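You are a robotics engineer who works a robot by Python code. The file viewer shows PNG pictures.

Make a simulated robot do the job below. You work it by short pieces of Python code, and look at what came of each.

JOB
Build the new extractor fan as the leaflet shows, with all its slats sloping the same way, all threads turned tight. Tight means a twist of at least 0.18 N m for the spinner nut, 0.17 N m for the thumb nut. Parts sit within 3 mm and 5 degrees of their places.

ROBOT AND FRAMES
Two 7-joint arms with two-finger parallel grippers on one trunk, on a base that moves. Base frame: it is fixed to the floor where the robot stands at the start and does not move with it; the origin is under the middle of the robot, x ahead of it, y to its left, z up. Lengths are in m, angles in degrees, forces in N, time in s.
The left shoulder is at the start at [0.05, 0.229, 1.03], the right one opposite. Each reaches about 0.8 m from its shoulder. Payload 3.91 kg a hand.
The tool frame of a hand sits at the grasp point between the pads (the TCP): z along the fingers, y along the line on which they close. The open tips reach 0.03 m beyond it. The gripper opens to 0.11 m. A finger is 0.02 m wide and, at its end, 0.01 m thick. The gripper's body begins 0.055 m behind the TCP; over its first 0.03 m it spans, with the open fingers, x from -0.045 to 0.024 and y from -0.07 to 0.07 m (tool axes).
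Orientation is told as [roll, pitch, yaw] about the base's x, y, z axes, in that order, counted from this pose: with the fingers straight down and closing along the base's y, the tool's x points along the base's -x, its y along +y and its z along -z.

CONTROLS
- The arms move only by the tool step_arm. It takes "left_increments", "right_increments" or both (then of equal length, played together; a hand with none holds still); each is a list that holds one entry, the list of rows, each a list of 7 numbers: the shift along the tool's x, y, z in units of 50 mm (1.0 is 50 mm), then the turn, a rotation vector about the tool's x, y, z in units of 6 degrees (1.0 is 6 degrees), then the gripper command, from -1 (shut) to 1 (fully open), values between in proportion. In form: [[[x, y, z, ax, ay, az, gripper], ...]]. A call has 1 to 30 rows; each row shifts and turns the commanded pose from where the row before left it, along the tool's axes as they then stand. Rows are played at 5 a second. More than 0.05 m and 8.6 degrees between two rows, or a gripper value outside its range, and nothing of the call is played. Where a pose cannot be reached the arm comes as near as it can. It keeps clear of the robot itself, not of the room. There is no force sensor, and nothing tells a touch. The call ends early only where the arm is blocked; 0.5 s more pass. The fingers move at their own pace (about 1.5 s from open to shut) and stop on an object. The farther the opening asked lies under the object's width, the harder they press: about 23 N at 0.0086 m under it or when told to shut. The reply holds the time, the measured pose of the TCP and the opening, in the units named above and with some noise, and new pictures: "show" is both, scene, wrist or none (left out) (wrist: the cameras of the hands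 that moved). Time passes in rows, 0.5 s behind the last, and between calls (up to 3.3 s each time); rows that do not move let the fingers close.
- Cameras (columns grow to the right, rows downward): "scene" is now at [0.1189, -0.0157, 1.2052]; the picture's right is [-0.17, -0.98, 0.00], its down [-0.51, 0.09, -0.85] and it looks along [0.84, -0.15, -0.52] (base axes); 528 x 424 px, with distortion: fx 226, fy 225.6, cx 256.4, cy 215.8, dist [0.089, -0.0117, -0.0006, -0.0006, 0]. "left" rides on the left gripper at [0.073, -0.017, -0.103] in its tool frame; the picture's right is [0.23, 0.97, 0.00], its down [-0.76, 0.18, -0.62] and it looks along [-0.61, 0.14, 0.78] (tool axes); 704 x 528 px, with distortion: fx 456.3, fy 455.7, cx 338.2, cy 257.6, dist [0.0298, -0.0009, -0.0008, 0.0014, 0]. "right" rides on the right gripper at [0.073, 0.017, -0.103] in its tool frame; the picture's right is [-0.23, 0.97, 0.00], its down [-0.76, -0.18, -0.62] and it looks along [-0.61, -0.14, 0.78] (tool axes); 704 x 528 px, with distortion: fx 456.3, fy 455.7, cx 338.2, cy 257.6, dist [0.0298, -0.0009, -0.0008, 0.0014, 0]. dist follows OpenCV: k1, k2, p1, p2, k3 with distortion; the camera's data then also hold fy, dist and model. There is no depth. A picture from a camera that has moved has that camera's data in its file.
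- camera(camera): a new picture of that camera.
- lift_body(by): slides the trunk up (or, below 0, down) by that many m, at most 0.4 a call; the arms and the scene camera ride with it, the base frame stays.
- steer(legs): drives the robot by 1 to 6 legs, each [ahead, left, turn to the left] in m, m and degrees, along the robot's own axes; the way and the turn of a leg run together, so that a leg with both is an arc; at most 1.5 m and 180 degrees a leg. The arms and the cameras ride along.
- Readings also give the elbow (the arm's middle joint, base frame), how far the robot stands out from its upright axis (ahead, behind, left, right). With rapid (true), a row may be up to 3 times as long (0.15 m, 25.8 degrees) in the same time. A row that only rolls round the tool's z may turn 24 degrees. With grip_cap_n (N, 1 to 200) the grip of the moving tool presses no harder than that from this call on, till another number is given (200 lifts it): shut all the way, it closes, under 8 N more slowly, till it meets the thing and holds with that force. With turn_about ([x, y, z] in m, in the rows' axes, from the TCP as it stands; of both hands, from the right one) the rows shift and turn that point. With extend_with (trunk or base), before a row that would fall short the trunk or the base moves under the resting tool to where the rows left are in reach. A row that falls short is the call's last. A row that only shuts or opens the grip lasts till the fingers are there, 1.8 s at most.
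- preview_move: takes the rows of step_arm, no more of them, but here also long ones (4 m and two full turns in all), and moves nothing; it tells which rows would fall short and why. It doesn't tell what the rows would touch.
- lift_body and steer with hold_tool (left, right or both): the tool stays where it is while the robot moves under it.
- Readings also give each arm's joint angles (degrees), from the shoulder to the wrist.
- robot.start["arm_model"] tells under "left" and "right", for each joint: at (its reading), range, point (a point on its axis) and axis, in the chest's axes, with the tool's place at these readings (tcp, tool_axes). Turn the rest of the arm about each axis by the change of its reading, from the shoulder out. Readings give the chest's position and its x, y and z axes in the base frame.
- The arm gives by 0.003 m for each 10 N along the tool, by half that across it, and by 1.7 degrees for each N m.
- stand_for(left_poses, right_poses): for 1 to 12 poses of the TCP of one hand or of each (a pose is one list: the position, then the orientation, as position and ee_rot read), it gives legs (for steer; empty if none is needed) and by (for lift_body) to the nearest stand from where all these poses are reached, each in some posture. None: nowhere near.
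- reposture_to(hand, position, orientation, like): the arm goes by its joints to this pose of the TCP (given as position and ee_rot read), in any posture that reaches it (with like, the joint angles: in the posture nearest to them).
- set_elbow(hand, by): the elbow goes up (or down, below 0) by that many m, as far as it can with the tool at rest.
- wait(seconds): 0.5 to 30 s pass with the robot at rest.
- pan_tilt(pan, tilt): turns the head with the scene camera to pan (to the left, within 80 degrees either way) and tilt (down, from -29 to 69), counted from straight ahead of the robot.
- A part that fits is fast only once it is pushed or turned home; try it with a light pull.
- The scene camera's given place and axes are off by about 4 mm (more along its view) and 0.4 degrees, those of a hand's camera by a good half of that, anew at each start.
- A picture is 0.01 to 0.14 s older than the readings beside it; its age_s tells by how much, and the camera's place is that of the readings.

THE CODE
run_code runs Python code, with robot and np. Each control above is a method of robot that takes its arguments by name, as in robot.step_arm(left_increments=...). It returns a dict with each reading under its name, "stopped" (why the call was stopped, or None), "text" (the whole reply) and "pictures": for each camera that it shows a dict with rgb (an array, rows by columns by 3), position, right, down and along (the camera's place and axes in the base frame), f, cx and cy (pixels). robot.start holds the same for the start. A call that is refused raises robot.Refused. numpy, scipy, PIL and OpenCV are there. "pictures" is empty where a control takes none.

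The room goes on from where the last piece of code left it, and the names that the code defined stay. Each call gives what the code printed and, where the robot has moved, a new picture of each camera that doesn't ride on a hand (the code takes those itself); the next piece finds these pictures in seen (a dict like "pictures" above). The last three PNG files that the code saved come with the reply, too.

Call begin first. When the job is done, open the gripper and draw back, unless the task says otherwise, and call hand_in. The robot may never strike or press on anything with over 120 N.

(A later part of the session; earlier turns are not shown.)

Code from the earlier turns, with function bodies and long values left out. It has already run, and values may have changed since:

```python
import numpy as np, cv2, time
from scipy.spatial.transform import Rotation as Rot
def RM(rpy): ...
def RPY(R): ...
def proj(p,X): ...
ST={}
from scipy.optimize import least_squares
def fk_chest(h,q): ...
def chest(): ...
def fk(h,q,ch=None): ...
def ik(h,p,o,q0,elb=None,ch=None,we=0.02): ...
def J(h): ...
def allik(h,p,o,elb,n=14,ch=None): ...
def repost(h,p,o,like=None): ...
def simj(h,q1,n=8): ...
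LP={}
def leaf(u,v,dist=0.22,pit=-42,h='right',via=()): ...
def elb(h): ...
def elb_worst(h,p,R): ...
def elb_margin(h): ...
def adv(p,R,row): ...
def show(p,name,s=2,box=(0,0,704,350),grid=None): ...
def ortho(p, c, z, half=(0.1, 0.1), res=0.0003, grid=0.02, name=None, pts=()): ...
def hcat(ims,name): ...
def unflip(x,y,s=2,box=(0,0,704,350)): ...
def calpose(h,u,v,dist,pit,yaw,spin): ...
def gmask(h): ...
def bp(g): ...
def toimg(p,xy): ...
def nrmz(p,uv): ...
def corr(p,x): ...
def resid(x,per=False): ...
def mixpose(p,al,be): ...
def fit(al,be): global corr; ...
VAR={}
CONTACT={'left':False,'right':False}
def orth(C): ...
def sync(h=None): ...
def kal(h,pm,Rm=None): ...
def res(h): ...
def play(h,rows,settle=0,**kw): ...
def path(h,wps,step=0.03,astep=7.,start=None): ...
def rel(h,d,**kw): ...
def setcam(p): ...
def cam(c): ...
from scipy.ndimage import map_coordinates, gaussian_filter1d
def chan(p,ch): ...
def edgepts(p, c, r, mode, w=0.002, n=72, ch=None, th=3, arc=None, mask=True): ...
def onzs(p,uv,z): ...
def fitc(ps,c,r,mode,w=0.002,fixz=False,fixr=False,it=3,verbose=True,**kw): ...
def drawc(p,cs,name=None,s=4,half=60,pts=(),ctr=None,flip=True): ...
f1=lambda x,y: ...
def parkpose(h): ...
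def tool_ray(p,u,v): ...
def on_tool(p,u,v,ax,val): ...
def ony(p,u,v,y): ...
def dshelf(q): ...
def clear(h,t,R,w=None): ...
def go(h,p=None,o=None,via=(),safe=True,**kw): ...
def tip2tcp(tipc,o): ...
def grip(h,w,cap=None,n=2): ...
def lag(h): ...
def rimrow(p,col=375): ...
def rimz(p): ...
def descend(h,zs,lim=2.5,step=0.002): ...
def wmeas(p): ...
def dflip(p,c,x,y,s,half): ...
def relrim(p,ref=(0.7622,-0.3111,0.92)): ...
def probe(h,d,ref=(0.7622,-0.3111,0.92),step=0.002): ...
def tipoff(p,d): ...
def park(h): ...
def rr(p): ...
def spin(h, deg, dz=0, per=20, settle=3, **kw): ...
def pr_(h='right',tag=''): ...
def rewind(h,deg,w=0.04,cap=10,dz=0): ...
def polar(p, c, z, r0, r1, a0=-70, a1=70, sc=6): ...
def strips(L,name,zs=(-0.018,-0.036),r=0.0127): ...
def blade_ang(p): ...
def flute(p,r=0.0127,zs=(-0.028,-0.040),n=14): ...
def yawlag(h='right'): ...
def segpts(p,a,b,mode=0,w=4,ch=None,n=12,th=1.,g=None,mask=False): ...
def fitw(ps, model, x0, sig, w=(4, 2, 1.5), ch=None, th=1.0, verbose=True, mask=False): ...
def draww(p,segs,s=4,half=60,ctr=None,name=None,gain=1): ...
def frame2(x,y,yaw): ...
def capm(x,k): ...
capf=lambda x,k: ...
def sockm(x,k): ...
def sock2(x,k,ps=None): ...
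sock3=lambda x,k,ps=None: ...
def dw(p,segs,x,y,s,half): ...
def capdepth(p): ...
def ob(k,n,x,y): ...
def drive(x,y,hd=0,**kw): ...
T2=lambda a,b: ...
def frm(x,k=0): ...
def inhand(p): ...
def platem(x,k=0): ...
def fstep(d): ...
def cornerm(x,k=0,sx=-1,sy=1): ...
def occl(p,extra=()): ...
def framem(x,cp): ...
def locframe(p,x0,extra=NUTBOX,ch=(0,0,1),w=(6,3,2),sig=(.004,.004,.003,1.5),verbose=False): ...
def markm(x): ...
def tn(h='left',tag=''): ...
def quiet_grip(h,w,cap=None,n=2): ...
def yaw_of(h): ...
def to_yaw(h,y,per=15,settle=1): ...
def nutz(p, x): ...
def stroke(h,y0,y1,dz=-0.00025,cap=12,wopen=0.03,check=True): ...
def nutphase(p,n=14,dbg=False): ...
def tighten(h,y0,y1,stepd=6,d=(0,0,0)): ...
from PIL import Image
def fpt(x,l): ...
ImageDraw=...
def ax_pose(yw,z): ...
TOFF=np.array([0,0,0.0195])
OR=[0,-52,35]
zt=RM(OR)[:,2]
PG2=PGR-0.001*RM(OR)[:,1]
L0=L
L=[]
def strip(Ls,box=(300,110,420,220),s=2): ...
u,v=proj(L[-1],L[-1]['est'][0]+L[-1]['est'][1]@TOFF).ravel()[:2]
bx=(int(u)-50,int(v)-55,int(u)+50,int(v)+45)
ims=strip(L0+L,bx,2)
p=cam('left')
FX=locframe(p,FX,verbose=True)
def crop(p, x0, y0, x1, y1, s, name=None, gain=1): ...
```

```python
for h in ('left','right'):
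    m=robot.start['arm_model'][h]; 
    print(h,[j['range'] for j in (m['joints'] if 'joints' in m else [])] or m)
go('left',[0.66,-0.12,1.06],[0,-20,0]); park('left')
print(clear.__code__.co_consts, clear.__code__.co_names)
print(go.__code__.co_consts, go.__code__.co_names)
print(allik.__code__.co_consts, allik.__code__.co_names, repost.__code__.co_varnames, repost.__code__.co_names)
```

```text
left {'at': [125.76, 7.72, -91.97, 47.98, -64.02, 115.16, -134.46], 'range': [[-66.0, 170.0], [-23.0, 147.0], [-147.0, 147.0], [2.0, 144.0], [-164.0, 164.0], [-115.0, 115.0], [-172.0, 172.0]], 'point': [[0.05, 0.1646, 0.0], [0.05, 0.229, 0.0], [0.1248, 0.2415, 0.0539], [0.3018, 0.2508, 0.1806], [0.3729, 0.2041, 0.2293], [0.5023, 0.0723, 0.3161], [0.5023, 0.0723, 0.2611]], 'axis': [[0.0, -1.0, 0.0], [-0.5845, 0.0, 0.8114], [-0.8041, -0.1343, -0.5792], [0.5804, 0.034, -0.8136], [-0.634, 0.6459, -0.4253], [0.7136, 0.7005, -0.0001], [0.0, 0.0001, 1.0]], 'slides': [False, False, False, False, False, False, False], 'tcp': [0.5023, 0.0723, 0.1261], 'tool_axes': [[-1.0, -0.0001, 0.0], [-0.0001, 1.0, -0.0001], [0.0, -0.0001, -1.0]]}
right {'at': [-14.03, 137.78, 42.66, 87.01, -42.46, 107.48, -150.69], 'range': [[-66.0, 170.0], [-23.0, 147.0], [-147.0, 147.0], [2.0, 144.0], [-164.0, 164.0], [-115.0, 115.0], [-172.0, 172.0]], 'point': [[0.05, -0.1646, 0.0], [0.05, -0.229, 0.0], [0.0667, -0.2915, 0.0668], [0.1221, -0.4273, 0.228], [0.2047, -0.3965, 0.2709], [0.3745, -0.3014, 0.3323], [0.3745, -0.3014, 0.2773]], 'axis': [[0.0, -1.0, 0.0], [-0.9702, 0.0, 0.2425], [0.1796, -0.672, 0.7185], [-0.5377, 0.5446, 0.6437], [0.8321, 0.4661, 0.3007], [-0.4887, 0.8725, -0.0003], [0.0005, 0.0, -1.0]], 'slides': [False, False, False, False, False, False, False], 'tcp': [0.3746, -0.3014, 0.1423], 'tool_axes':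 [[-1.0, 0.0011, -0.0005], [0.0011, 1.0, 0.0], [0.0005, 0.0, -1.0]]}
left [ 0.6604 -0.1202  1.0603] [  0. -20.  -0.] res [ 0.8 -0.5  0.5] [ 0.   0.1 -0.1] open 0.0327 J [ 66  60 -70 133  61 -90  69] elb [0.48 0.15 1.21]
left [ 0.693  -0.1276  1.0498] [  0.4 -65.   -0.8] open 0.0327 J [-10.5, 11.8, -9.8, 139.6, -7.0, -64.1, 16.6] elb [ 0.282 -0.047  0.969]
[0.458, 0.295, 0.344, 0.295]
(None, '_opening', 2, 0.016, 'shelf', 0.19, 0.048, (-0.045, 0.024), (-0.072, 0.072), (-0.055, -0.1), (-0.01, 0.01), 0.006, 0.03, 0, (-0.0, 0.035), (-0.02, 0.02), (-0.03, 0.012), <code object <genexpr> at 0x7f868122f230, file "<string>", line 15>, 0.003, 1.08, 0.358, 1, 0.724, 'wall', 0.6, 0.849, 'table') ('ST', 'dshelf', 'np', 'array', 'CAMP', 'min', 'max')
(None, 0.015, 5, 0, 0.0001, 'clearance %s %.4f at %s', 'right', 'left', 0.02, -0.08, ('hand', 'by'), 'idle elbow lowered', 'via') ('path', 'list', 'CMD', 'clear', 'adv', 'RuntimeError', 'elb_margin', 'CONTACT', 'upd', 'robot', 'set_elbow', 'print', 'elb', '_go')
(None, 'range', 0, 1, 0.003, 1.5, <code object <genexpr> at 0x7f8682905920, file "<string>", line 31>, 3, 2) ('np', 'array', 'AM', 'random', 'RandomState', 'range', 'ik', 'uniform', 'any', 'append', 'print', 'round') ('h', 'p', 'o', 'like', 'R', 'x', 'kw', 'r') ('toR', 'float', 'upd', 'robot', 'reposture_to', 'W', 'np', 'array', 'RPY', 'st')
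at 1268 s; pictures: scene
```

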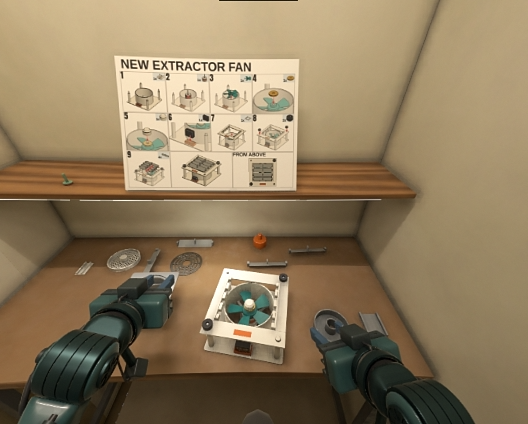

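```python
go('right',[0.69,-0.53,1.03],[0,-55,0],quiet=True)
drive(0.30,-0.22,0)
go('right',[0.80,-0.48,1.0],[0,-35,0]); p1=cam('right')
go('right',[0.90,-0.50,0.96],[0,-35,0]); p2=cam('right')
go('right',[0.89,-0.47,0.95],[0,-30,35]); p3=cam('right')
show(p1,'a.png',s=2);show(p2,'b.png',s=2);show(p3,'c.png',s=2)
```

```text
base [ 0.307  -0.2197  0.    ] out [0.458, 0.295, 0.345, 0.295]
right [ 0.7998 -0.4801  1.0003] [  0.1 -35.1   0. ] res [-0.2 -0.   0.3] [ 0. -0.  0.] open 0.0443 J [ 14   3   4 116   4 -96  -2] elb [ 0.45 -0.46  0.98]
right [ 0.9001 -0.5004  0.96  ] [  0. -35.   0.] res [ 0.1 -0.8  0.1] [ 0.1 -0.1  0. ] open 0.0443 J [ 27   5   4  88   6 -80  -4] elb [ 0.51 -0.48  1.01]
right [ 0.8903 -0.4701  0.9504] [ -0.  -30.   34.9] res [ 0.8 -0.2  1.3] [-0.1  0.  -0.2] open 0.0443 J [ 31  11   0  81  28 -87 -34] elb [ 0.53 -0.51  1.02]
at 1280 s; pictures: scene, a.png, b.png, c.png
```

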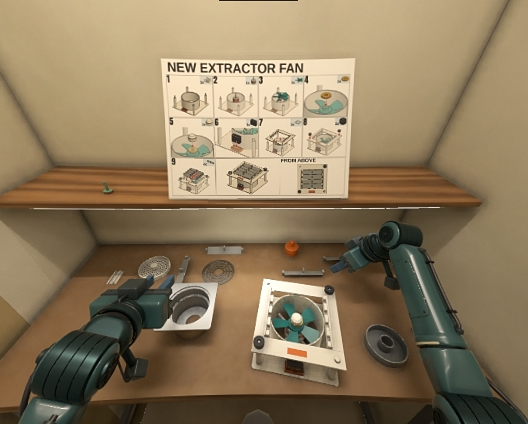

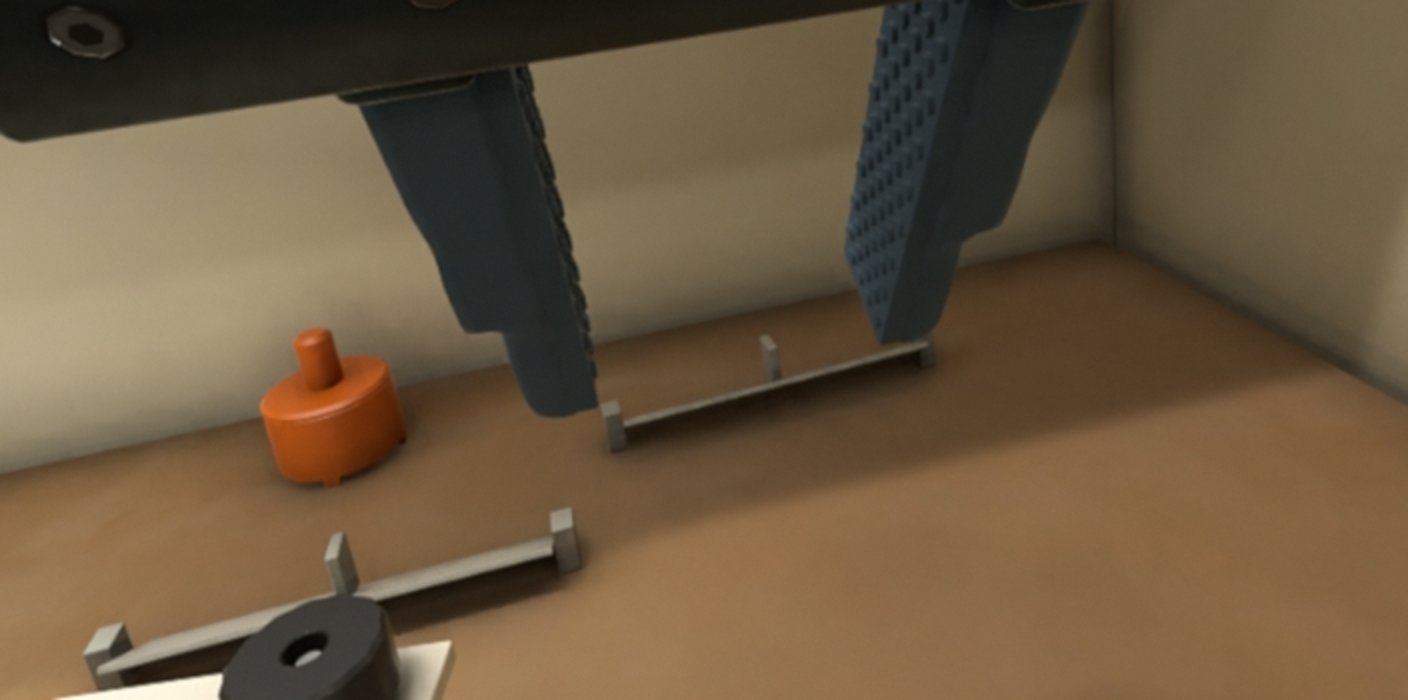

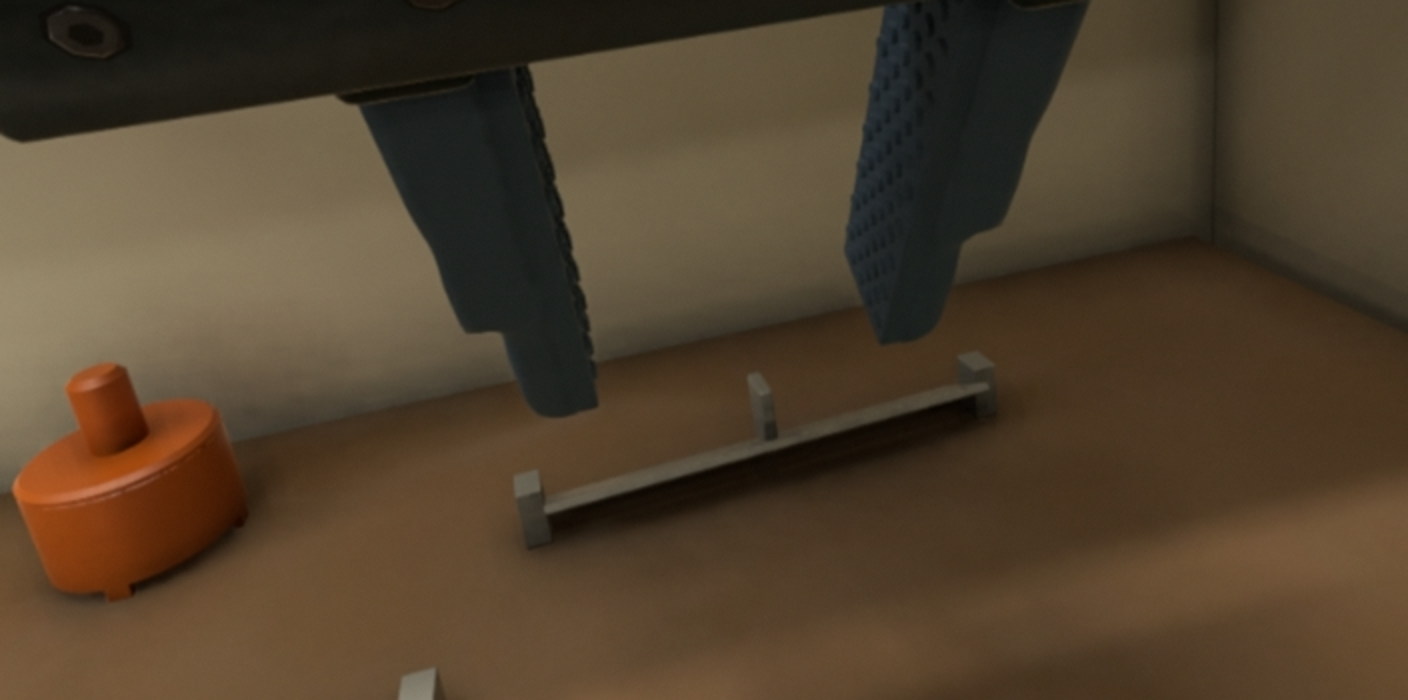

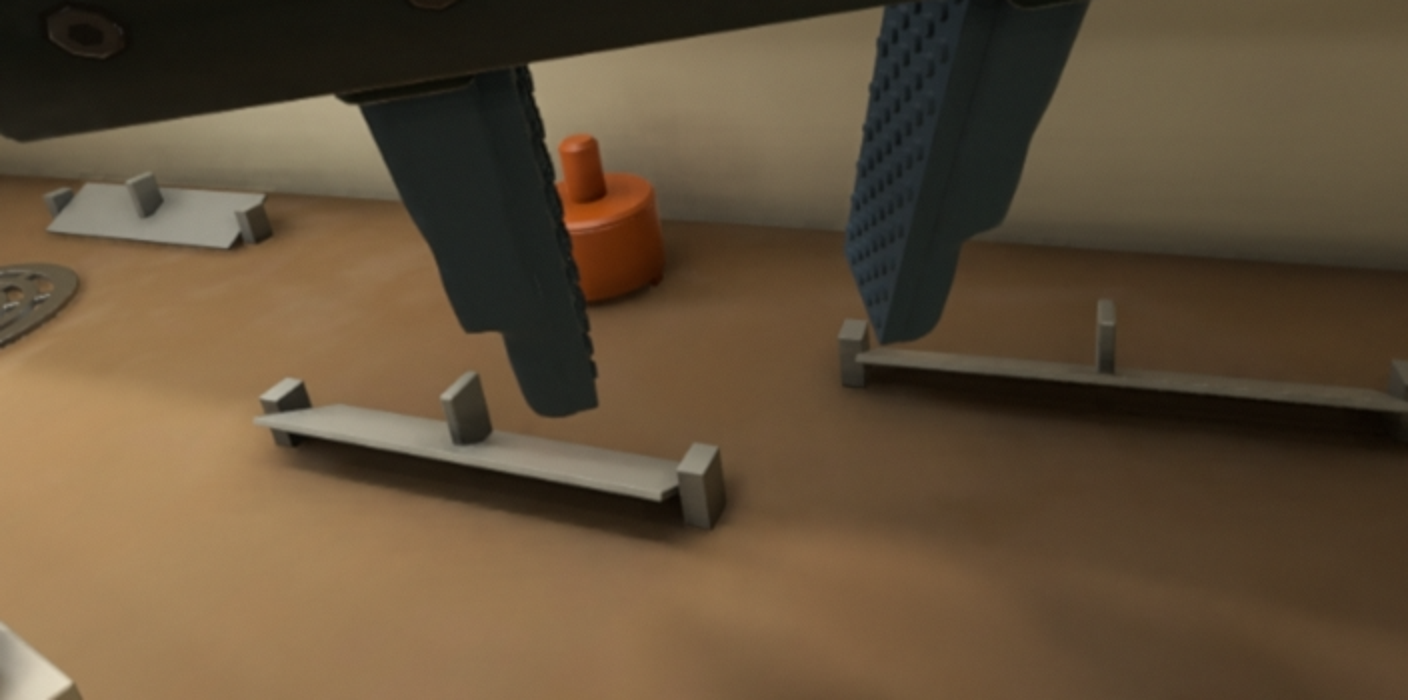

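```python
go('right',[0.895,-0.45,0.92],[0,-36,65]); p4=cam('right')
show(p4,'a.png',s=2)
crop(p3,110,340,380,460,5.5,'b.png',1.3)
```

```text
right [ 0.8951 -0.4503  0.9199] [ -0.  -36.1  65. ] res [ 0.3 -0.9 -0.4] [ 0.1 -0.1  0. ] open 0.0443 J [ 37  14  -2  62  46 -86 -68] elb [ 0.55 -0.52  1.04]
at 1282 s; pictures: scene, a.png, b.png
```

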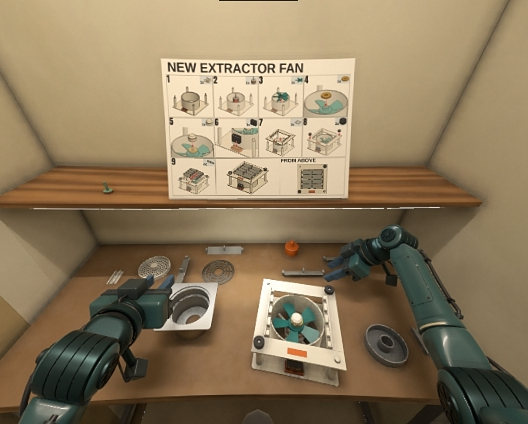

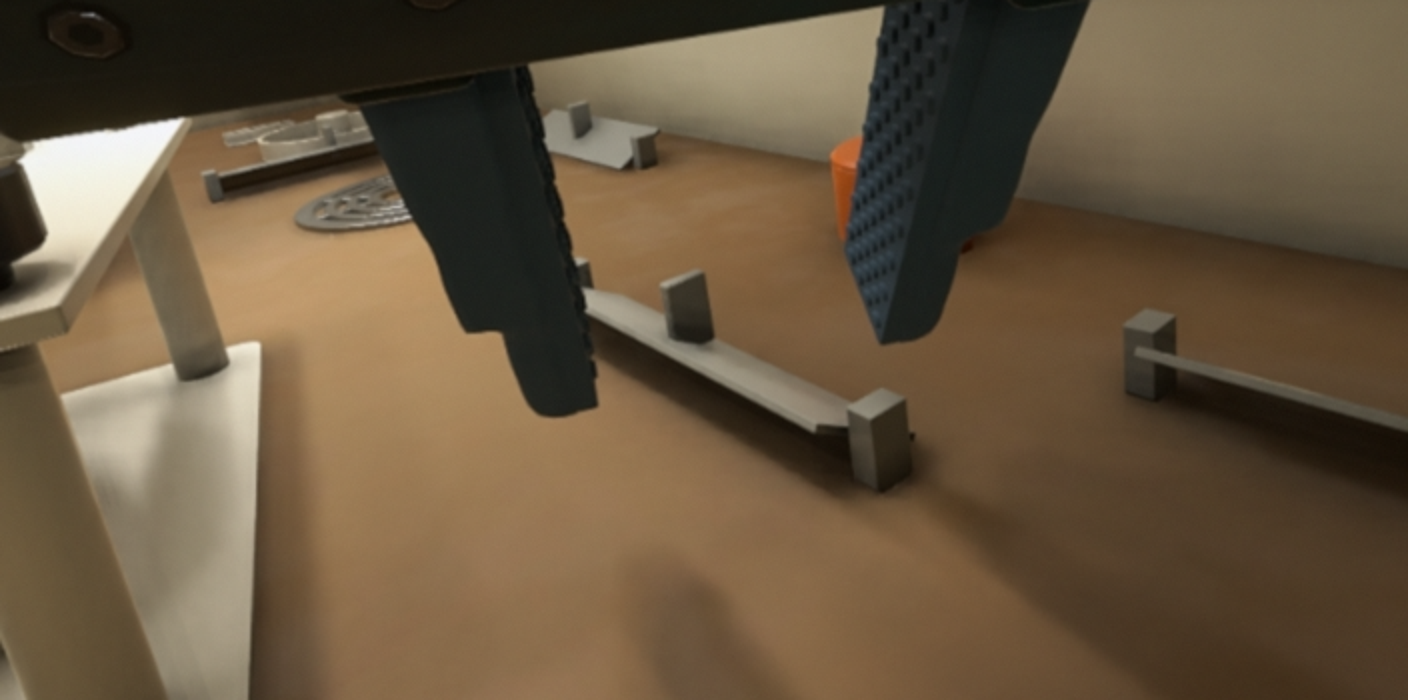

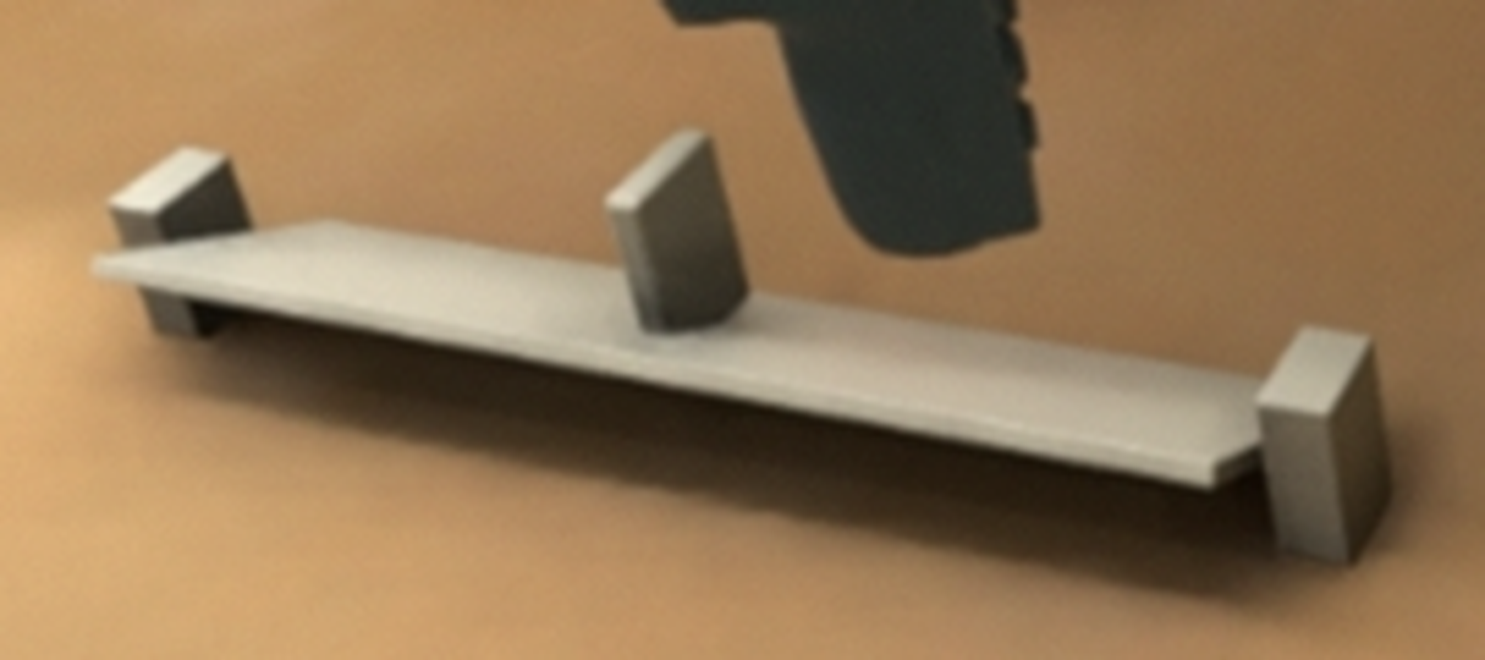

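```python
def uf(x,y,x0,y0,s): return np.array([703-(x0+(x+.5)/s-.5),527-(y0+(y+.5)/s-.5)])
def sm(x):
    cx,cy,z0,yw,Lh,lt,lw,lh,tw,tt,th,bf,zf,bb,zb,bl=x
    D={}
    for s,n in((-1,'R'),(1,'L')):
        for a,an in((-1,'f'),(1,'b')):
            for b,bn in((1,'l'),(-1,'r')):
                y=s*(Lh-lt/2)+b*lt/2; D[n+an+bn+'t']=(a*lw/2,y,lh); D[n+an+bn+'0']=(a*lw/2,y,0); D['T'+an+bn]=(a*tw/2,b*tt/2,th)
    D['Bfr']=(-bf,-bl,zf);D['Bfl']=(-bf,bl,zf);D['Bbl']=(bb,bl,zb);D['Bbr']=(bb,-bl,zb)
    R=Rot.from_euler('z',yw,degrees=True).as_matrix()
    return {k:np.array([cx,cy,z0])+R@np.array(v) for k,v in D.items()}
o3={'Rflt':(1257,404),'Rfrt':(1329,414),'Rbrt':(1370,337),'Rblt':(1304,326),'Rfl0':(1279,548),'Rfr0':(1349,563),'Rbr0':(1392,495),'Lflt':(108,207),'Lfrt':(158,212),'Lbrt':(228,154),'Lblt':(183,146),'Lfl0':(156,333),'Lfr0':(199,337),'Tfl':(607,202),'Tfr':(633,207),'Tbr':(710,133),'Tbl':(687,128),'Bfr':(1213,462),'Bfl':(93,256),'Bbl':(325,220)}
o4={'Rflt':(848,406),'Rfrt':(866,419),'Rbrt':(905,398),'Rblt':(884,388),'Rfr0':(881,490),'Rbr0':(913,472),'Tfl':(661,284),'Tfr':(666,289),'Tbr':(704,272),'Bfr':(817,426),'Bbr':(914,434)}
o1={'Rflt':(551,519),'Rfrt':(574,528),'Rbrt':(571,508),'Rfr0':(581,567),'Tbr':(342,533),'Lbrt':(123,624)}; o1={k:o1[k] for k in('Rbrt','Rfr0','Tbr','Lbrt')}
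OB=[(p3,k,uf(*v,110,340,5.5)) for k,v in o3.items()]+[(p4,k,uf(*v,0,178,2)) for k,v in o4.items()]+[(p1,k,uf(*v,0,178,2)) for k,v in o1.items()]
def rs(x):
    D=sm(x); return np.concatenate([proj(p,D[k]).ravel()[:2]-uv for p,k,uv in OB]+[[(x[2]-0.8505)*500]])
x0=[0.93,-0.37,0.85,0,0.069,0.006,0.01,0.016,0.012,0.003,0.028,0.013,0.014,0.013,0.004,0.061]
r=least_squares(rs,x0,loss='soft_l1',f_scale=0.7); print(dict(zip('cx,cy,z0,yw,Lh,lt,lw,lh,tw,tt,th,bf,zf,bb,zb,bl'.split(','),r.x.round(4)))); print(np.abs(r.fun).round(1)); XC=r.x
print(unflip(100,100,2,(0,0,704,350)),uf(100,100,0,178,2))
```

```text
{'cx': np.float64(0.9331), 'cy': np.float64(-0.3686), 'z0': np.float64(0.8502), 'yw': np.float64(0.783), 'Lh': np.float64(0.0682), 'lt': np.float64(0.0063), 'lw': np.float64(0.0094), 'lh': np.float64(0.0158), 'tw': np.float64(0.0115), 'tt': np.float64(0.0025), 'th': np.float64(0.0264), 'bf': np.float64(0.0125), 'zf': np.float64(0.0158), 'bb': np.float64(0.0126), 'zb': np.float64(0.0016), 'bl': np.float64(0.0616)}
[0.2 0.3 0.8 0.2 0.2 0.8 0.3 0.8 0.5 0.9 0.  0.7 0.2 1.  0.3 0.9 0.6 0.4
 0.1 0.4 0.  0.6 0.  0.8 0.3 0.  0.1 0.4 0.8 0.1 0.6 0.4 0.3 0.8 0.3 0.8
 0.1 0.3 0.3 0.7 0.3 0.5 2.9 0.4 0.6 0.1 0.6 0.1 0.4 0.5 0.2 1.4 0.2 0.2
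 0.4 1.1 0.5 0.4 0.4 1.3 0.4 0.3 0.1 0.7 0.1 0.2 0.5 0.9 0.1 1.2 0.1]
(653.25, 299.25) [653.25 299.25]
at 1282 s; pictures: none, as the robot has not moved
```

```python
from scipy.ndimage import gaussian_filter
I3=np.eye(3)
def Rz(a): return Rot.from_euler('z',a,degrees=True).as_matrix()
def Ry(a): return Rot.from_euler('y',a,degrees=True).as_matrix()
# slat frame: +X is the high edge, Y along the length, Z up from the lugs' feet
SL=dict(Lh=0.0680,lt=0.006,lw=0.0095,lh=0.016,tw=0.012,tt=0.003,th=0.0265,bw=0.028,bt=0.0016,bz=0.008,ba=30.)
def slatbox(s=None):
    s=s or SL
    return [(np.array([0,k*(s['Lh']-s['lt']/2),s['lh']/2]),I3,np.array([s['lw']/2,s['lt']/2,s['lh']/2])) for k in(1,-1)]+[(np.array([0,0,(s['th']+0.010)/2]),I3,np.array([s['tw']/2,s['tt']/2,(s['th']-0.010)/2])),(np.array([0,0,s['bz']]),Ry(-s['ba']),np.array([s['bw']/2,s['Lh']-s['lt'],s['bt']/2]))]
def xf(B,t,R): return [(t+R@c,R@Q,h) for c,Q,h in B]
def fingbox(p,op):
    t,R=p['est']; B=[]
    for k in(1,-1): B+=[(np.array([0,k*(op/2+0.0045),0.016]),I3,np.array([0.011,0.006,0.015])),(np.array([0,k*(op/2+0.008),-0.027]),I3,np.array([0.012,0.0095,0.031]))]
    B.append((np.array([-0.01,0,-0.09]),I3,np.array([0.036,0.09,0.0375])))
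    return xf(B,t,R)
def boxedges(b,ds=0.0015,nmax=14):
    c,Q,h=b; P=[];D=[]
    for a in range(3):
        i,j=[k for k in range(3) if k!=a]; n=int(np.clip(2*h[a]/ds,1,nmax)); 
        for si in(1,-1):
            for sj in(1,-1):
                for u in (np.arange(n)+1)/(n+1)*2-1:
                    v=np.zeros(3); v[a]=u*h[a]; v[i]=si*h[i]; v[j]=sj*h[j]; P.append(c+Q@v); D.append(Q[:,a])
    return np.array(P),np.array(D)
def hidden(o,P,B,eps=0.00012):
    H=np.zeros(len(P),bool)
    for c,Q,h in B:
        a=Q.T@(o-c); d=(P-o)@Q; d=np.where(np.abs(d)<1e-9,1e-9,d); hh=h-eps
        t1=(-hh-a)/d; t2=(hh-a)/d; lo=np.minimum(t1,t2).max(1); hi=np.maximum(t1,t2).min(1); H|=(lo<hi)&(lo<1)&(hi>0)
    return H
def pj(p,P): return np.asarray(proj(p,np.atleast_2d(P))).reshape(-1,2)
def findedge(p,uv,n,w,th=2.0):
    if 'f32' not in p: p['f32']=gaussian_filter(p['rgb'].astype(float),(0.6,0.6,0))
    s=np.arange(-w-1,w+1.01,0.25); tg=np.c_[-n[:,1],n[:,0]]; pr=0
    for k in(-1,0,1):
        X=uv[:,None]+s[None,:,None]*n[:,None]+k*tg[:,None]
        pr=pr+np.stack([map_coordinates(p['f32'][...,c],[X[...,1],X[...,0]],order=1,mode='nearest') for c in range(3)],-1)/3
    g=np.linalg.norm(pr[:,4:]-pr[:,:-4],axis=2); g=gaussian_filter1d(g,1.0,axis=1); s=s[2:-2]
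    pk=(g[:,1:-1]>g[:,:-2])&(g[:,1:-1]>=g[:,2:])&(g[:,1:-1]>th); sc=np.where(pk,np.sqrt(g[:,1:-1])*np.exp(-(s[1:-1]/w)**2),0); i=sc.argmax(1)+1; r=np.arange(len(uv))
    a,b,c=g[r,i-1],g[r,i],g[r,i+1]; off=s[i]+0.25*0.5*(a-c)/np.minimum(a-2*b+c,-1e-6)
    return off,sc.max(1)>0,b
def fitb(ps,model,x0,sig,occ=None,ws=(6,4,2.5,1.5,1.5),use=None,verbose=True,th=3.0):
    # model(x,p) -> boxes in the bench frame
    x=np.array(x0,float); x0=x.copy(); sig=np.array(sig,float)
    def pts(x,p):
        B=model(x,p); Bu=B if use is None else [B[i] for i in use]; E=[boxedges(b,nmax=nm) for b,nm in zip(Bu,[20]*len(Bu))]
        return B,np.vstack([e[0] for e in E]),np.vstack([e[1] for e in E])
    for w in ws:
        A=[];y=[]
        for p in ps:
            B,P,D=pts(x,p); ok=~hidden(p['position'],P,B+(occ(p) if occ else [])); uv=pj(p,P); tg=pj(p,P+0.001*D)-uv; ln=np.linalg.norm(tg,axis=1); n=np.c_[-tg[:,1],tg[:,0]]/ln[:,None]
            ok&=(uv[:,0]>8)&(uv[:,0]<695)&(uv[:,1]>8)&(uv[:,1]<520)&(ln>0.4)
            off,f,g=findedge(p,uv[ok],n[ok],w,th); Jc=[]
            for k in range(len(x)):
                d=np.zeros(len(x)); d[k]=sig[k]*1e-3; P2=pts(x+d,p)[1]
                Jc.append(((pj(p,P2[ok])-uv[ok])*n[ok]).sum(1)/1e-3 if len(P2)==len(P) else np.zeros(ok.sum()))
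            A.append(np.array(Jc).T[f]); y.append(off[f])
        A=np.vstack(A); y=np.concatenate(y); z=np.zeros(len(x)); 
        for it in range(8):
            r=y-A@z; W_=1/(1+(r/max(w/4,0.4))**2); z=np.linalg.solve((A.T*W_)@A*0.3+np.eye(len(x)),(A.T*W_)@y*0.3-(x-x0)/sig)
        x=x+z*sig
    if verbose: print('fitb',x.round(4),'n',len(y),'mad',np.median(np.abs(y-A@z)).round(2))
    return x
def drawb(p,B,occ=(),s=5,pad=14,name=None,gain=1.2,B2=()):
    P=np.vstack([boxedges(b,0.0012,60)[0] for b in B]); uv=pj(p,P); ok=~hidden(p['position'],P,list(B)+list(occ)+list(B2)); f=np.c_[703-uv[:,0],527-uv[:,1]]
    x0,y0=np.maximum(f.min(0)-pad,0).astype(int); x1,y1=np.minimum(f.max(0)+pad,[704,528]).astype(int); s=min(s,1500/(x1-x0))
    im=crop(p,x0,y0,x1,y1,s,gain=gain); d=ImageDraw.Draw(im)
    def dots(f,col):
        for a,b in (f-[x0,y0]+.5)*s-.5: d.rectangle((a-.5,b-.5,a+.5,b+.5),fill=col)
    dots(f[ok],'red')
    if len(B2):
        P=np.vstack([boxedges(b,0.0012,60)[0] for b in B2]); uv=pj(p,P); ok=~hidden(p['position'],P,list(B)+list(occ)+list(B2)); dots(np.c_[703-uv[:,0],527-uv[:,1]][ok],'blue')
    if name: im.save(name)
    return im
def ontab(x,p=None): return xf(slatbox(),np.array(x[:3]),Rz(x[3]))
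fo=lambda op:(lambda p:fingbox(p,op))
xs=[fitb([p],ontab,[0.9331,-0.3686,0.8502,180.8],[.003,.003,.0005,2],fo(0.0443)) for p in (p3,p4)]
drawb(p3,ontab(xs[0]),fingbox(p3,.0443),name='a.png'); drawb(p4,ontab(xs[1]),fingbox(p4,.0443),s=7,name='b.png')
keys=list(SL); 
def shp(x,p): k=0 if p is p3 else 4; return xf(slatbox(dict(zip(keys,x[8:]))),x[k:k+3],Rz(x[k+3]))
x=fitb([p3,p4],shp,np.r_[xs[0],xs[1],[SL[k] for k in keys]],[.002,.002,.0005,1]*2+[.0005]*10+[2],fo(0.0443),ws=(2,1.5,1.5)); print(dict(zip(keys,x[8:].round(5))))
```

```text
fitb [  0.9332  -0.3688   0.8503 181.0466] n 234 mad 0.48
fitb [  0.9326  -0.3689   0.8503 180.7704] n 172 mad 0.57
fitb [  0.9328  -0.369    0.8504 180.9663   0.9324  -0.369    0.8503 180.9244
   0.0681   0.0065   0.0098   0.0161   0.0117   0.003    0.0267   0.0282
   0.0019   0.0081  28.6252] n 401 mad 0.2
{'Lh': np.float64(0.06805), 'lt': np.float64(0.00648), 'lw': np.float64(0.00976), 'lh': np.float64(0.01606), 'tw': np.float64(0.01167), 'tt': np.float64(0.00304), 'th': np.float64(0.02667), 'bw': np.float64(0.02816), 'bt': np.float64(0.00192), 'bz': np.float64(0.00811), 'ba': np.float64(28.62524)}
at 1282 s; pictures: a.png, b.png
```

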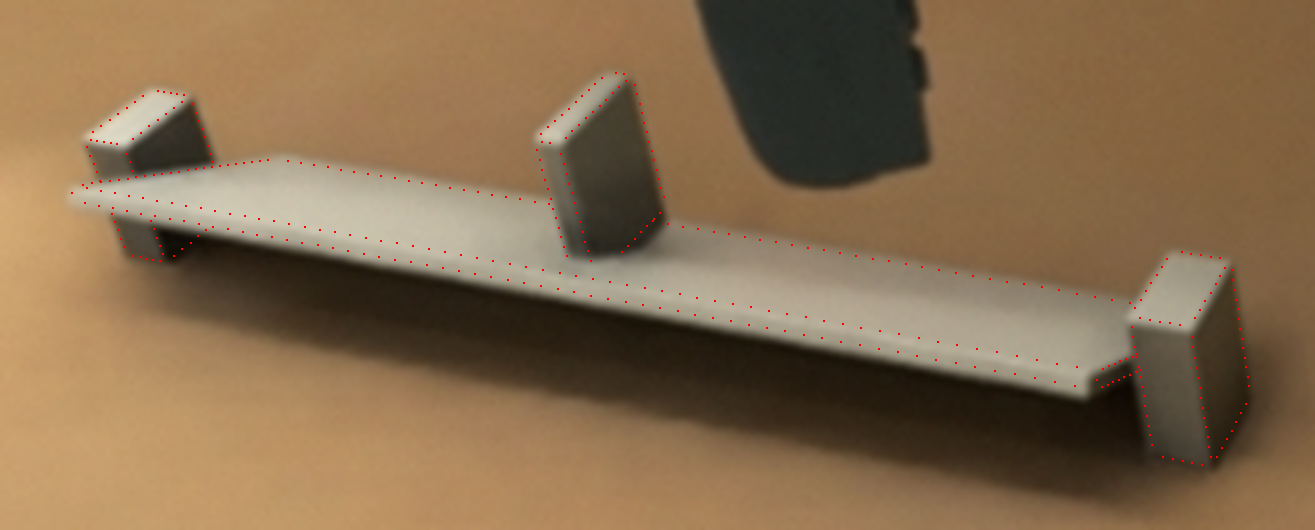

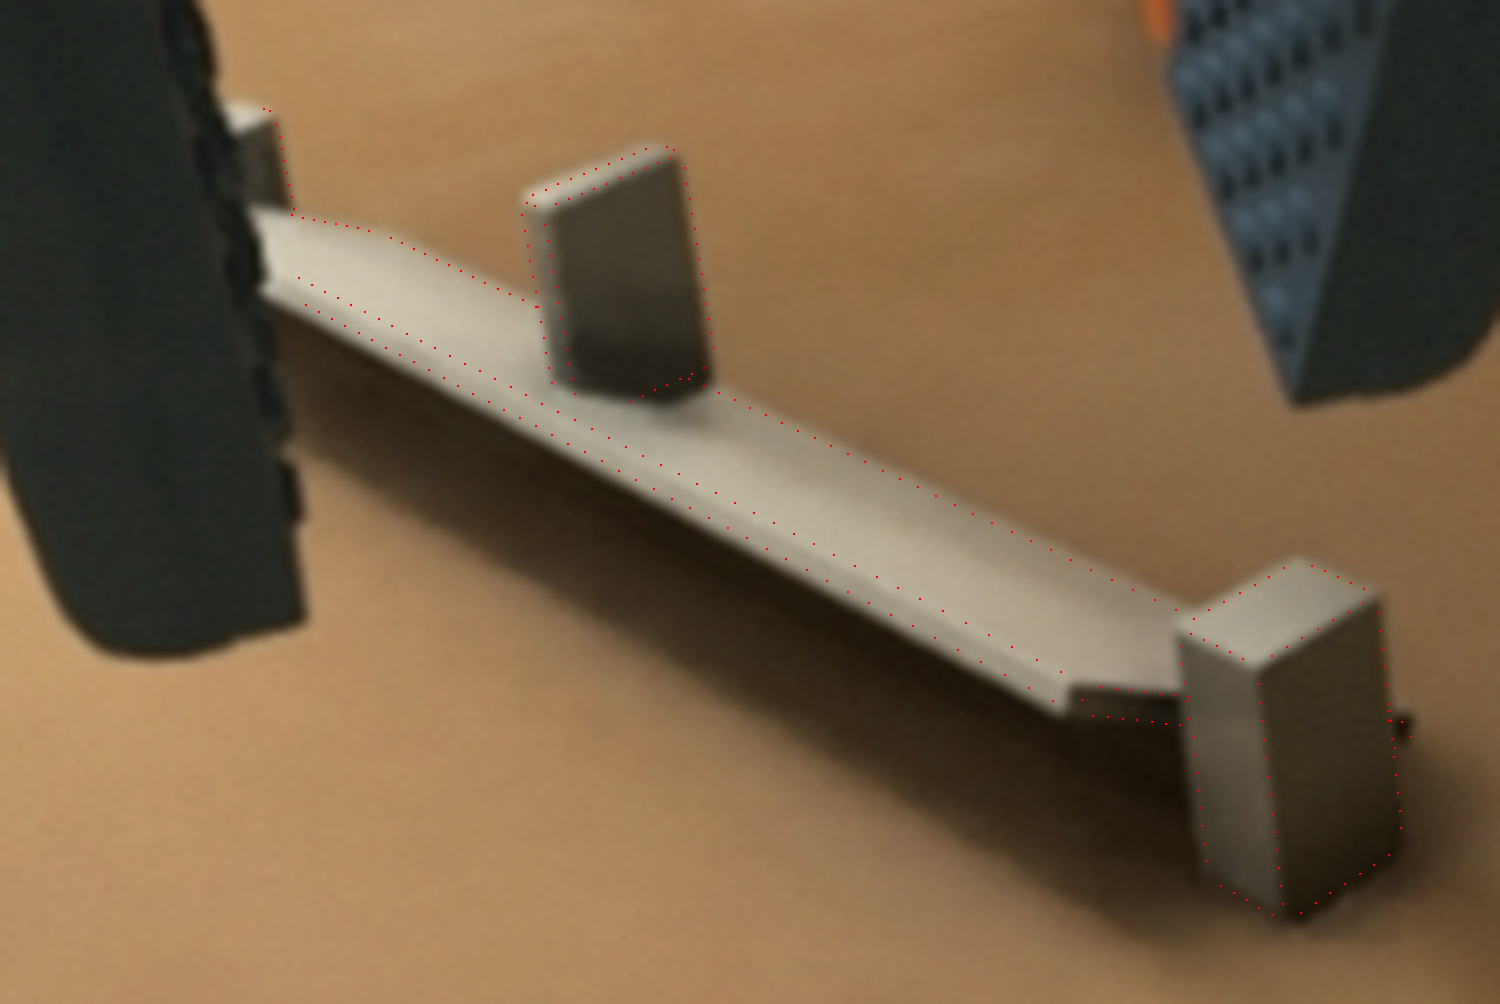

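```python
SL.update(Lh=0.068,lt=0.0064,lw=0.0097,lh=0.016,tw=0.0118,th=0.0267,bw=0.028,bt=0.002,bz=0.008,ba=28.7)
xC=np.array([0.9327,-0.369,0.8503,180.9]); OC=[0,-19,0.9]
go('right',[0.86,-0.50,0.97],[0,-28,10],quiet=True); grip('right',0.02,cap=200)
go('right',[0.865,-0.369,0.985],[0,-21,0.9],via=[([0.85,-0.45,0.99],[0,-24,5])])
go('right',[0.895,-0.369,0.92],OC); p=cam('right'); xC=fitb([p],ontab,xC,[.003,.003,.0004,2],fo(0.02))
drawb(p,ontab(xC),fingbox(p,.02),name='a.png'); show(p,'b.png',s=1.5,box=(0,0,704,528))
q=cam('scene'); Image.fromarray(q['rgb']).crop((250,200,450,360)).resize((1000,800),Image.BICUBIC).save('c.png')
```

```text
right opening 0.0195 res [ 0.4 -0.5  0.6]
right [ 0.8649 -0.3687  0.9847] [  0.  -21.    0.9] res [-0.3  0.7 -0.6] [ 0.  -0.1  0. ] open 0.0195 J [  32   -4  -10   89   -2 -101    9] elb [ 0.53 -0.42  1.02]
right [ 0.8949 -0.3686  0.9202] [  0.  -19.    0.9] res [-0.4  1.   0.4] [-0.   0.2  0. ] open 0.0195 J [ 35  -4  -9  73  -1 -89   9] elb [ 0.54 -0.42  1.03]
fitb [  0.9318  -0.3691   0.8501 180.9607] n 229 mad 0.3
at 1290 s; pictures: scene, a.png, b.png, c.png
```

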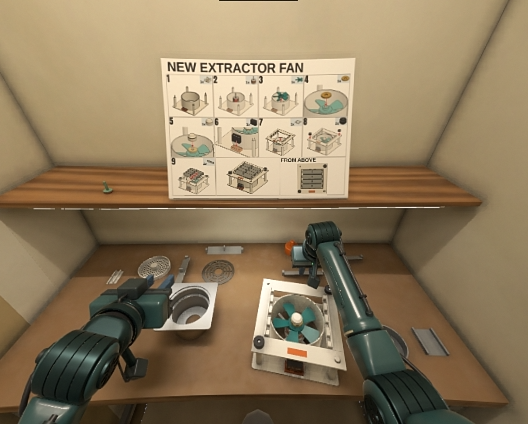

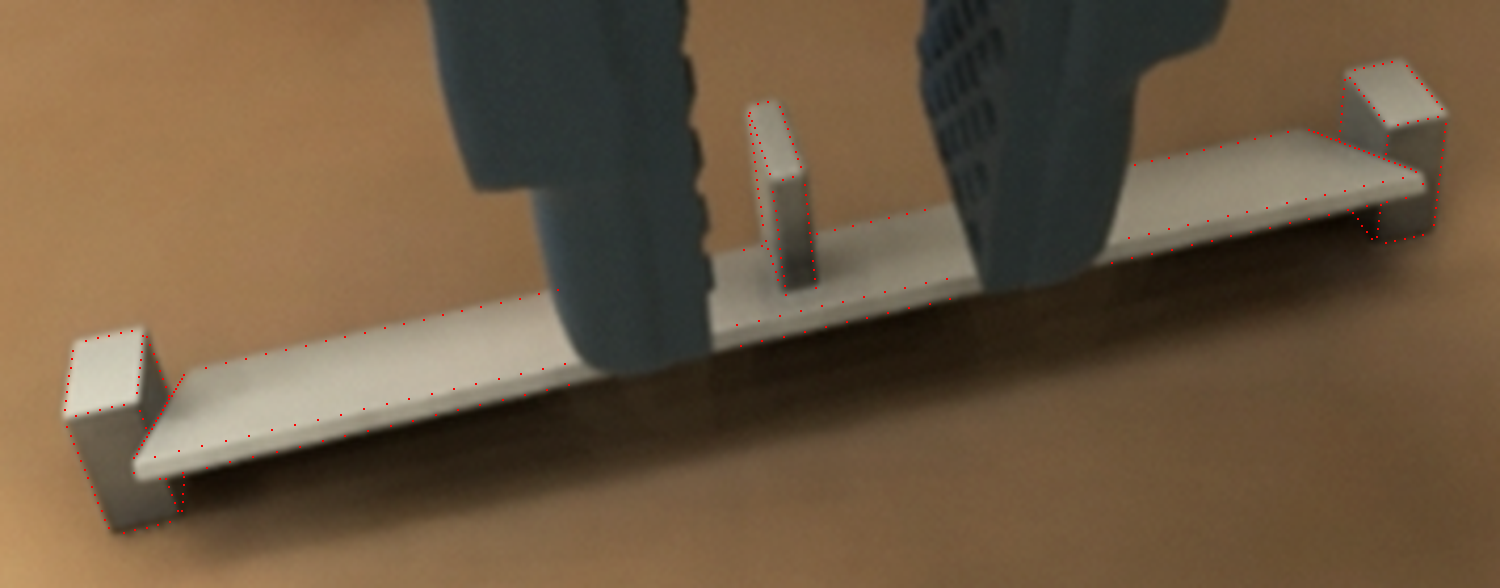

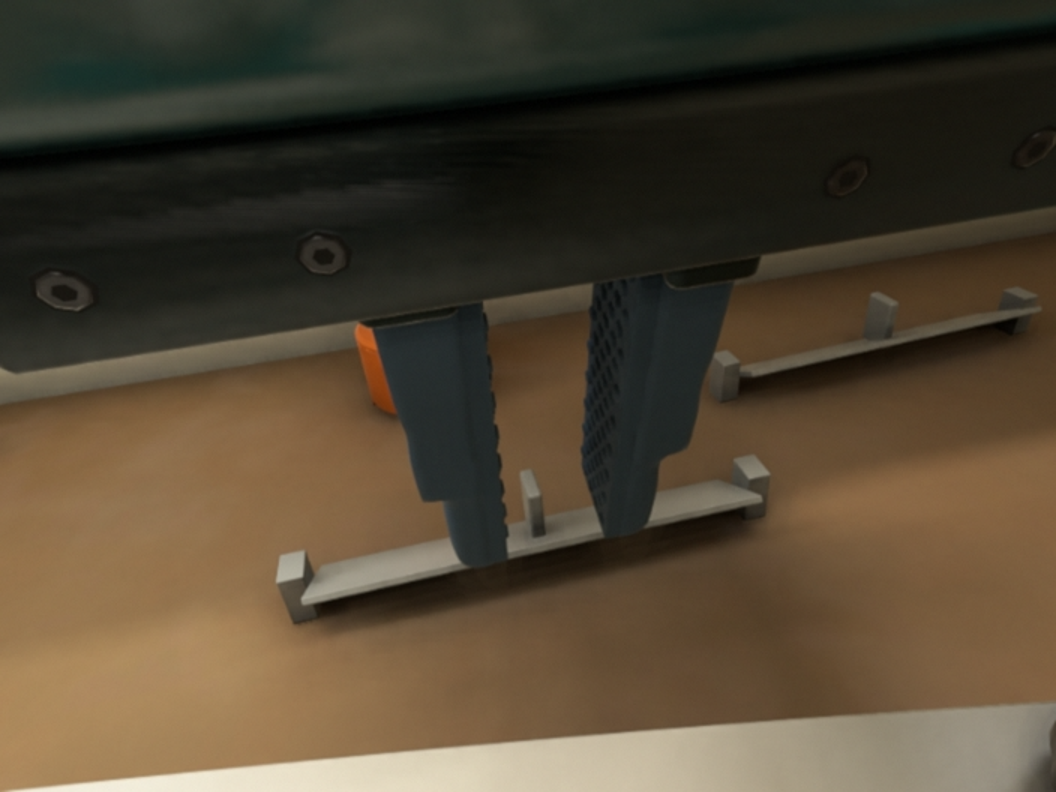

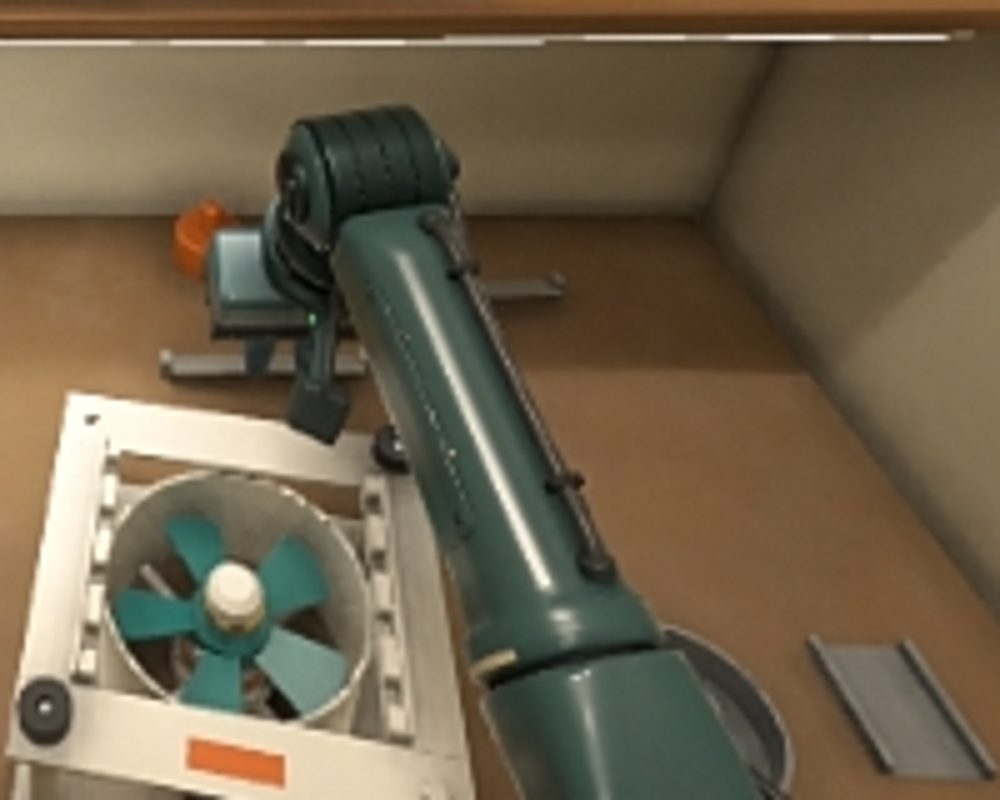

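```python
def graspT(x,o,dx,z):  # tip centre dx along the bench direction of the hand's lean, z over the table
    R=RM(o); f=-R[:,0].copy(); f[2]=0; f/=np.linalg.norm(f); tip=np.r_[x[:2],x[2]+z]+dx*f; return tip-0.03*R[:,2]
G=graspT(xC,OC,0.0025,0.0182); print(G)
go('right',G+[-0.002,0,0.008],OC,quiet=True); p=cam('right'); xC=fitb([p],ontab,xC,[.002,.002,.0004,1],fo(0.02)); G=graspT(xC,OC,0.0025,0.0182)
go('right',G,OC,step=0.004); p=cam('right'); x=fitb([p],ontab,xC,[.002,.002,.0004,1],fo(0.02))
CONTACT['right']=True; grip('right',0.0,cap=200,n=3); p=cam('right'); x=fitb([p],ontab,x,[.002,.002,.0004,1],fo(0.003))
def totool(p,t,R): T,Q=p['est']; return Q.T@(t-T),Q.T@R
IH=totool(p,x[:3],Rz(x[3]))
def inh(IH):
    def m(x,p):
        T,Q=p['est']; c=np.array([0,0,0.022]); dR=Rot.from_rotvec(np.radians(x[3:])).as_matrix(); R=IH[1]@dR
        return xf(slatbox(),T+Q@(IH[0]+IH[1]@(c+x[:3])-R@c),Q@R)
    return m
def newIH(IH,x):
    c=np.array([0,0,0.022]); R=IH[1]@Rot.from_rotvec(np.radians(x[3:])).as_matrix(); return IH[0]+IH[1]@(c+x[:3])-R@c,R
rel('right',[-0.004,0,0.008],quiet=True); CONTACT['right']=False; p=cam('right'); d=fitb([p],inh(IH),np.zeros(6),[.001,.001,.001,1,3,1],fo(0.003)); print(ST['right_opening'])
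drawb(p,inh(IH)(d,p),fingbox(p,.003),name='a.png')
```

```text
[ 0.9246 -0.3692  0.8967]
fitb [  0.9318  -0.368    0.8498 180.9629] n 240 mad 0.35
right [ 0.9243 -0.3681  0.8963] [  0.  -19.    0.9] res [-1.3  0.2 -0. ] [-0.   0.2  0. ] open 0.0195 J [ 40  -5  -9  59  -1 -80   9] elb [ 0.57 -0.42  1.05]
fitb [  0.9318  -0.3683   0.8505 180.9684] n 238 mad 0.36
right opening 0.0029 res [-1.4  0.3 -0.2]
fitb [  0.9316  -0.3686   0.851  180.8805] n 188 mad 0.23
fitb [ 0.0001  0.0001  0.0002 -0.091   0.1717 -0.0569] n 186 mad 0.23
0.0029
at 1295 s; pictures: scene, a.png
```

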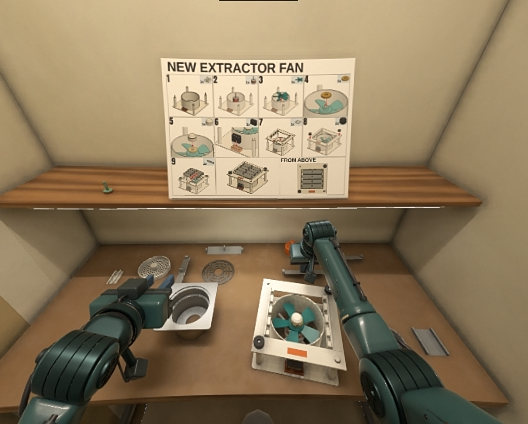

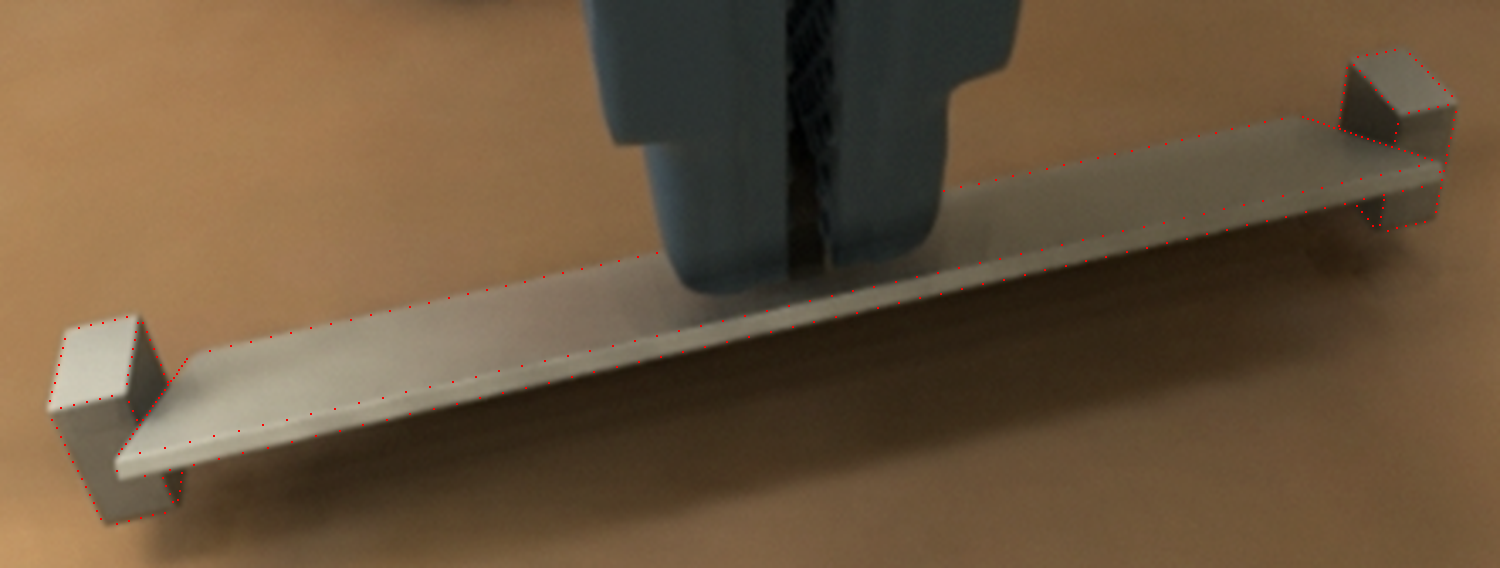

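```python
IH=newIH(IH,d)
def tcp_for(IH,c,yaw):
    R=Rz(yaw)@IH[1].T; return np.array(c)-R@IH[0],RPY(R)
go('right',[0.885,-0.369,0.93],OC,quiet=True)
go('right',[0.87,-0.53,0.935],OC,quiet=True)
t,o=tcp_for(IH,[0.80,-0.53,0.875],180); print(t,o); go('right',t,o)
p=cam('right'); d=fitb([p],inh(IH),np.zeros(6),[.001,.001,.001,1,3,1],fo(0.003)); show(p,'a.png',s=1.5,box=(0,0,704,528))
for pos,o in (([0.80,-0.53,0.9],[0,0,180]),):
    pass
print(robot.stand_for.__doc__)
```

```text
[ 0.7928 -0.5298  0.9208] [ -0.1127 -18.6792   0.1552]
right [ 0.7933 -0.5298  0.9209] [ -0.1 -18.7   0.2] res [1.3 0.  0.2] [ 0.1 -0.1  0.2] open 0.0029 J [ 16  10   6 100  11 -98  -5] elb [ 0.46 -0.5   0.98]
fitb [ 0.0001  0.      0.     -0.05    0.1256 -0.1361] n 187 mad 0.23
None
at 1299 s; pictures: scene, a.png
```

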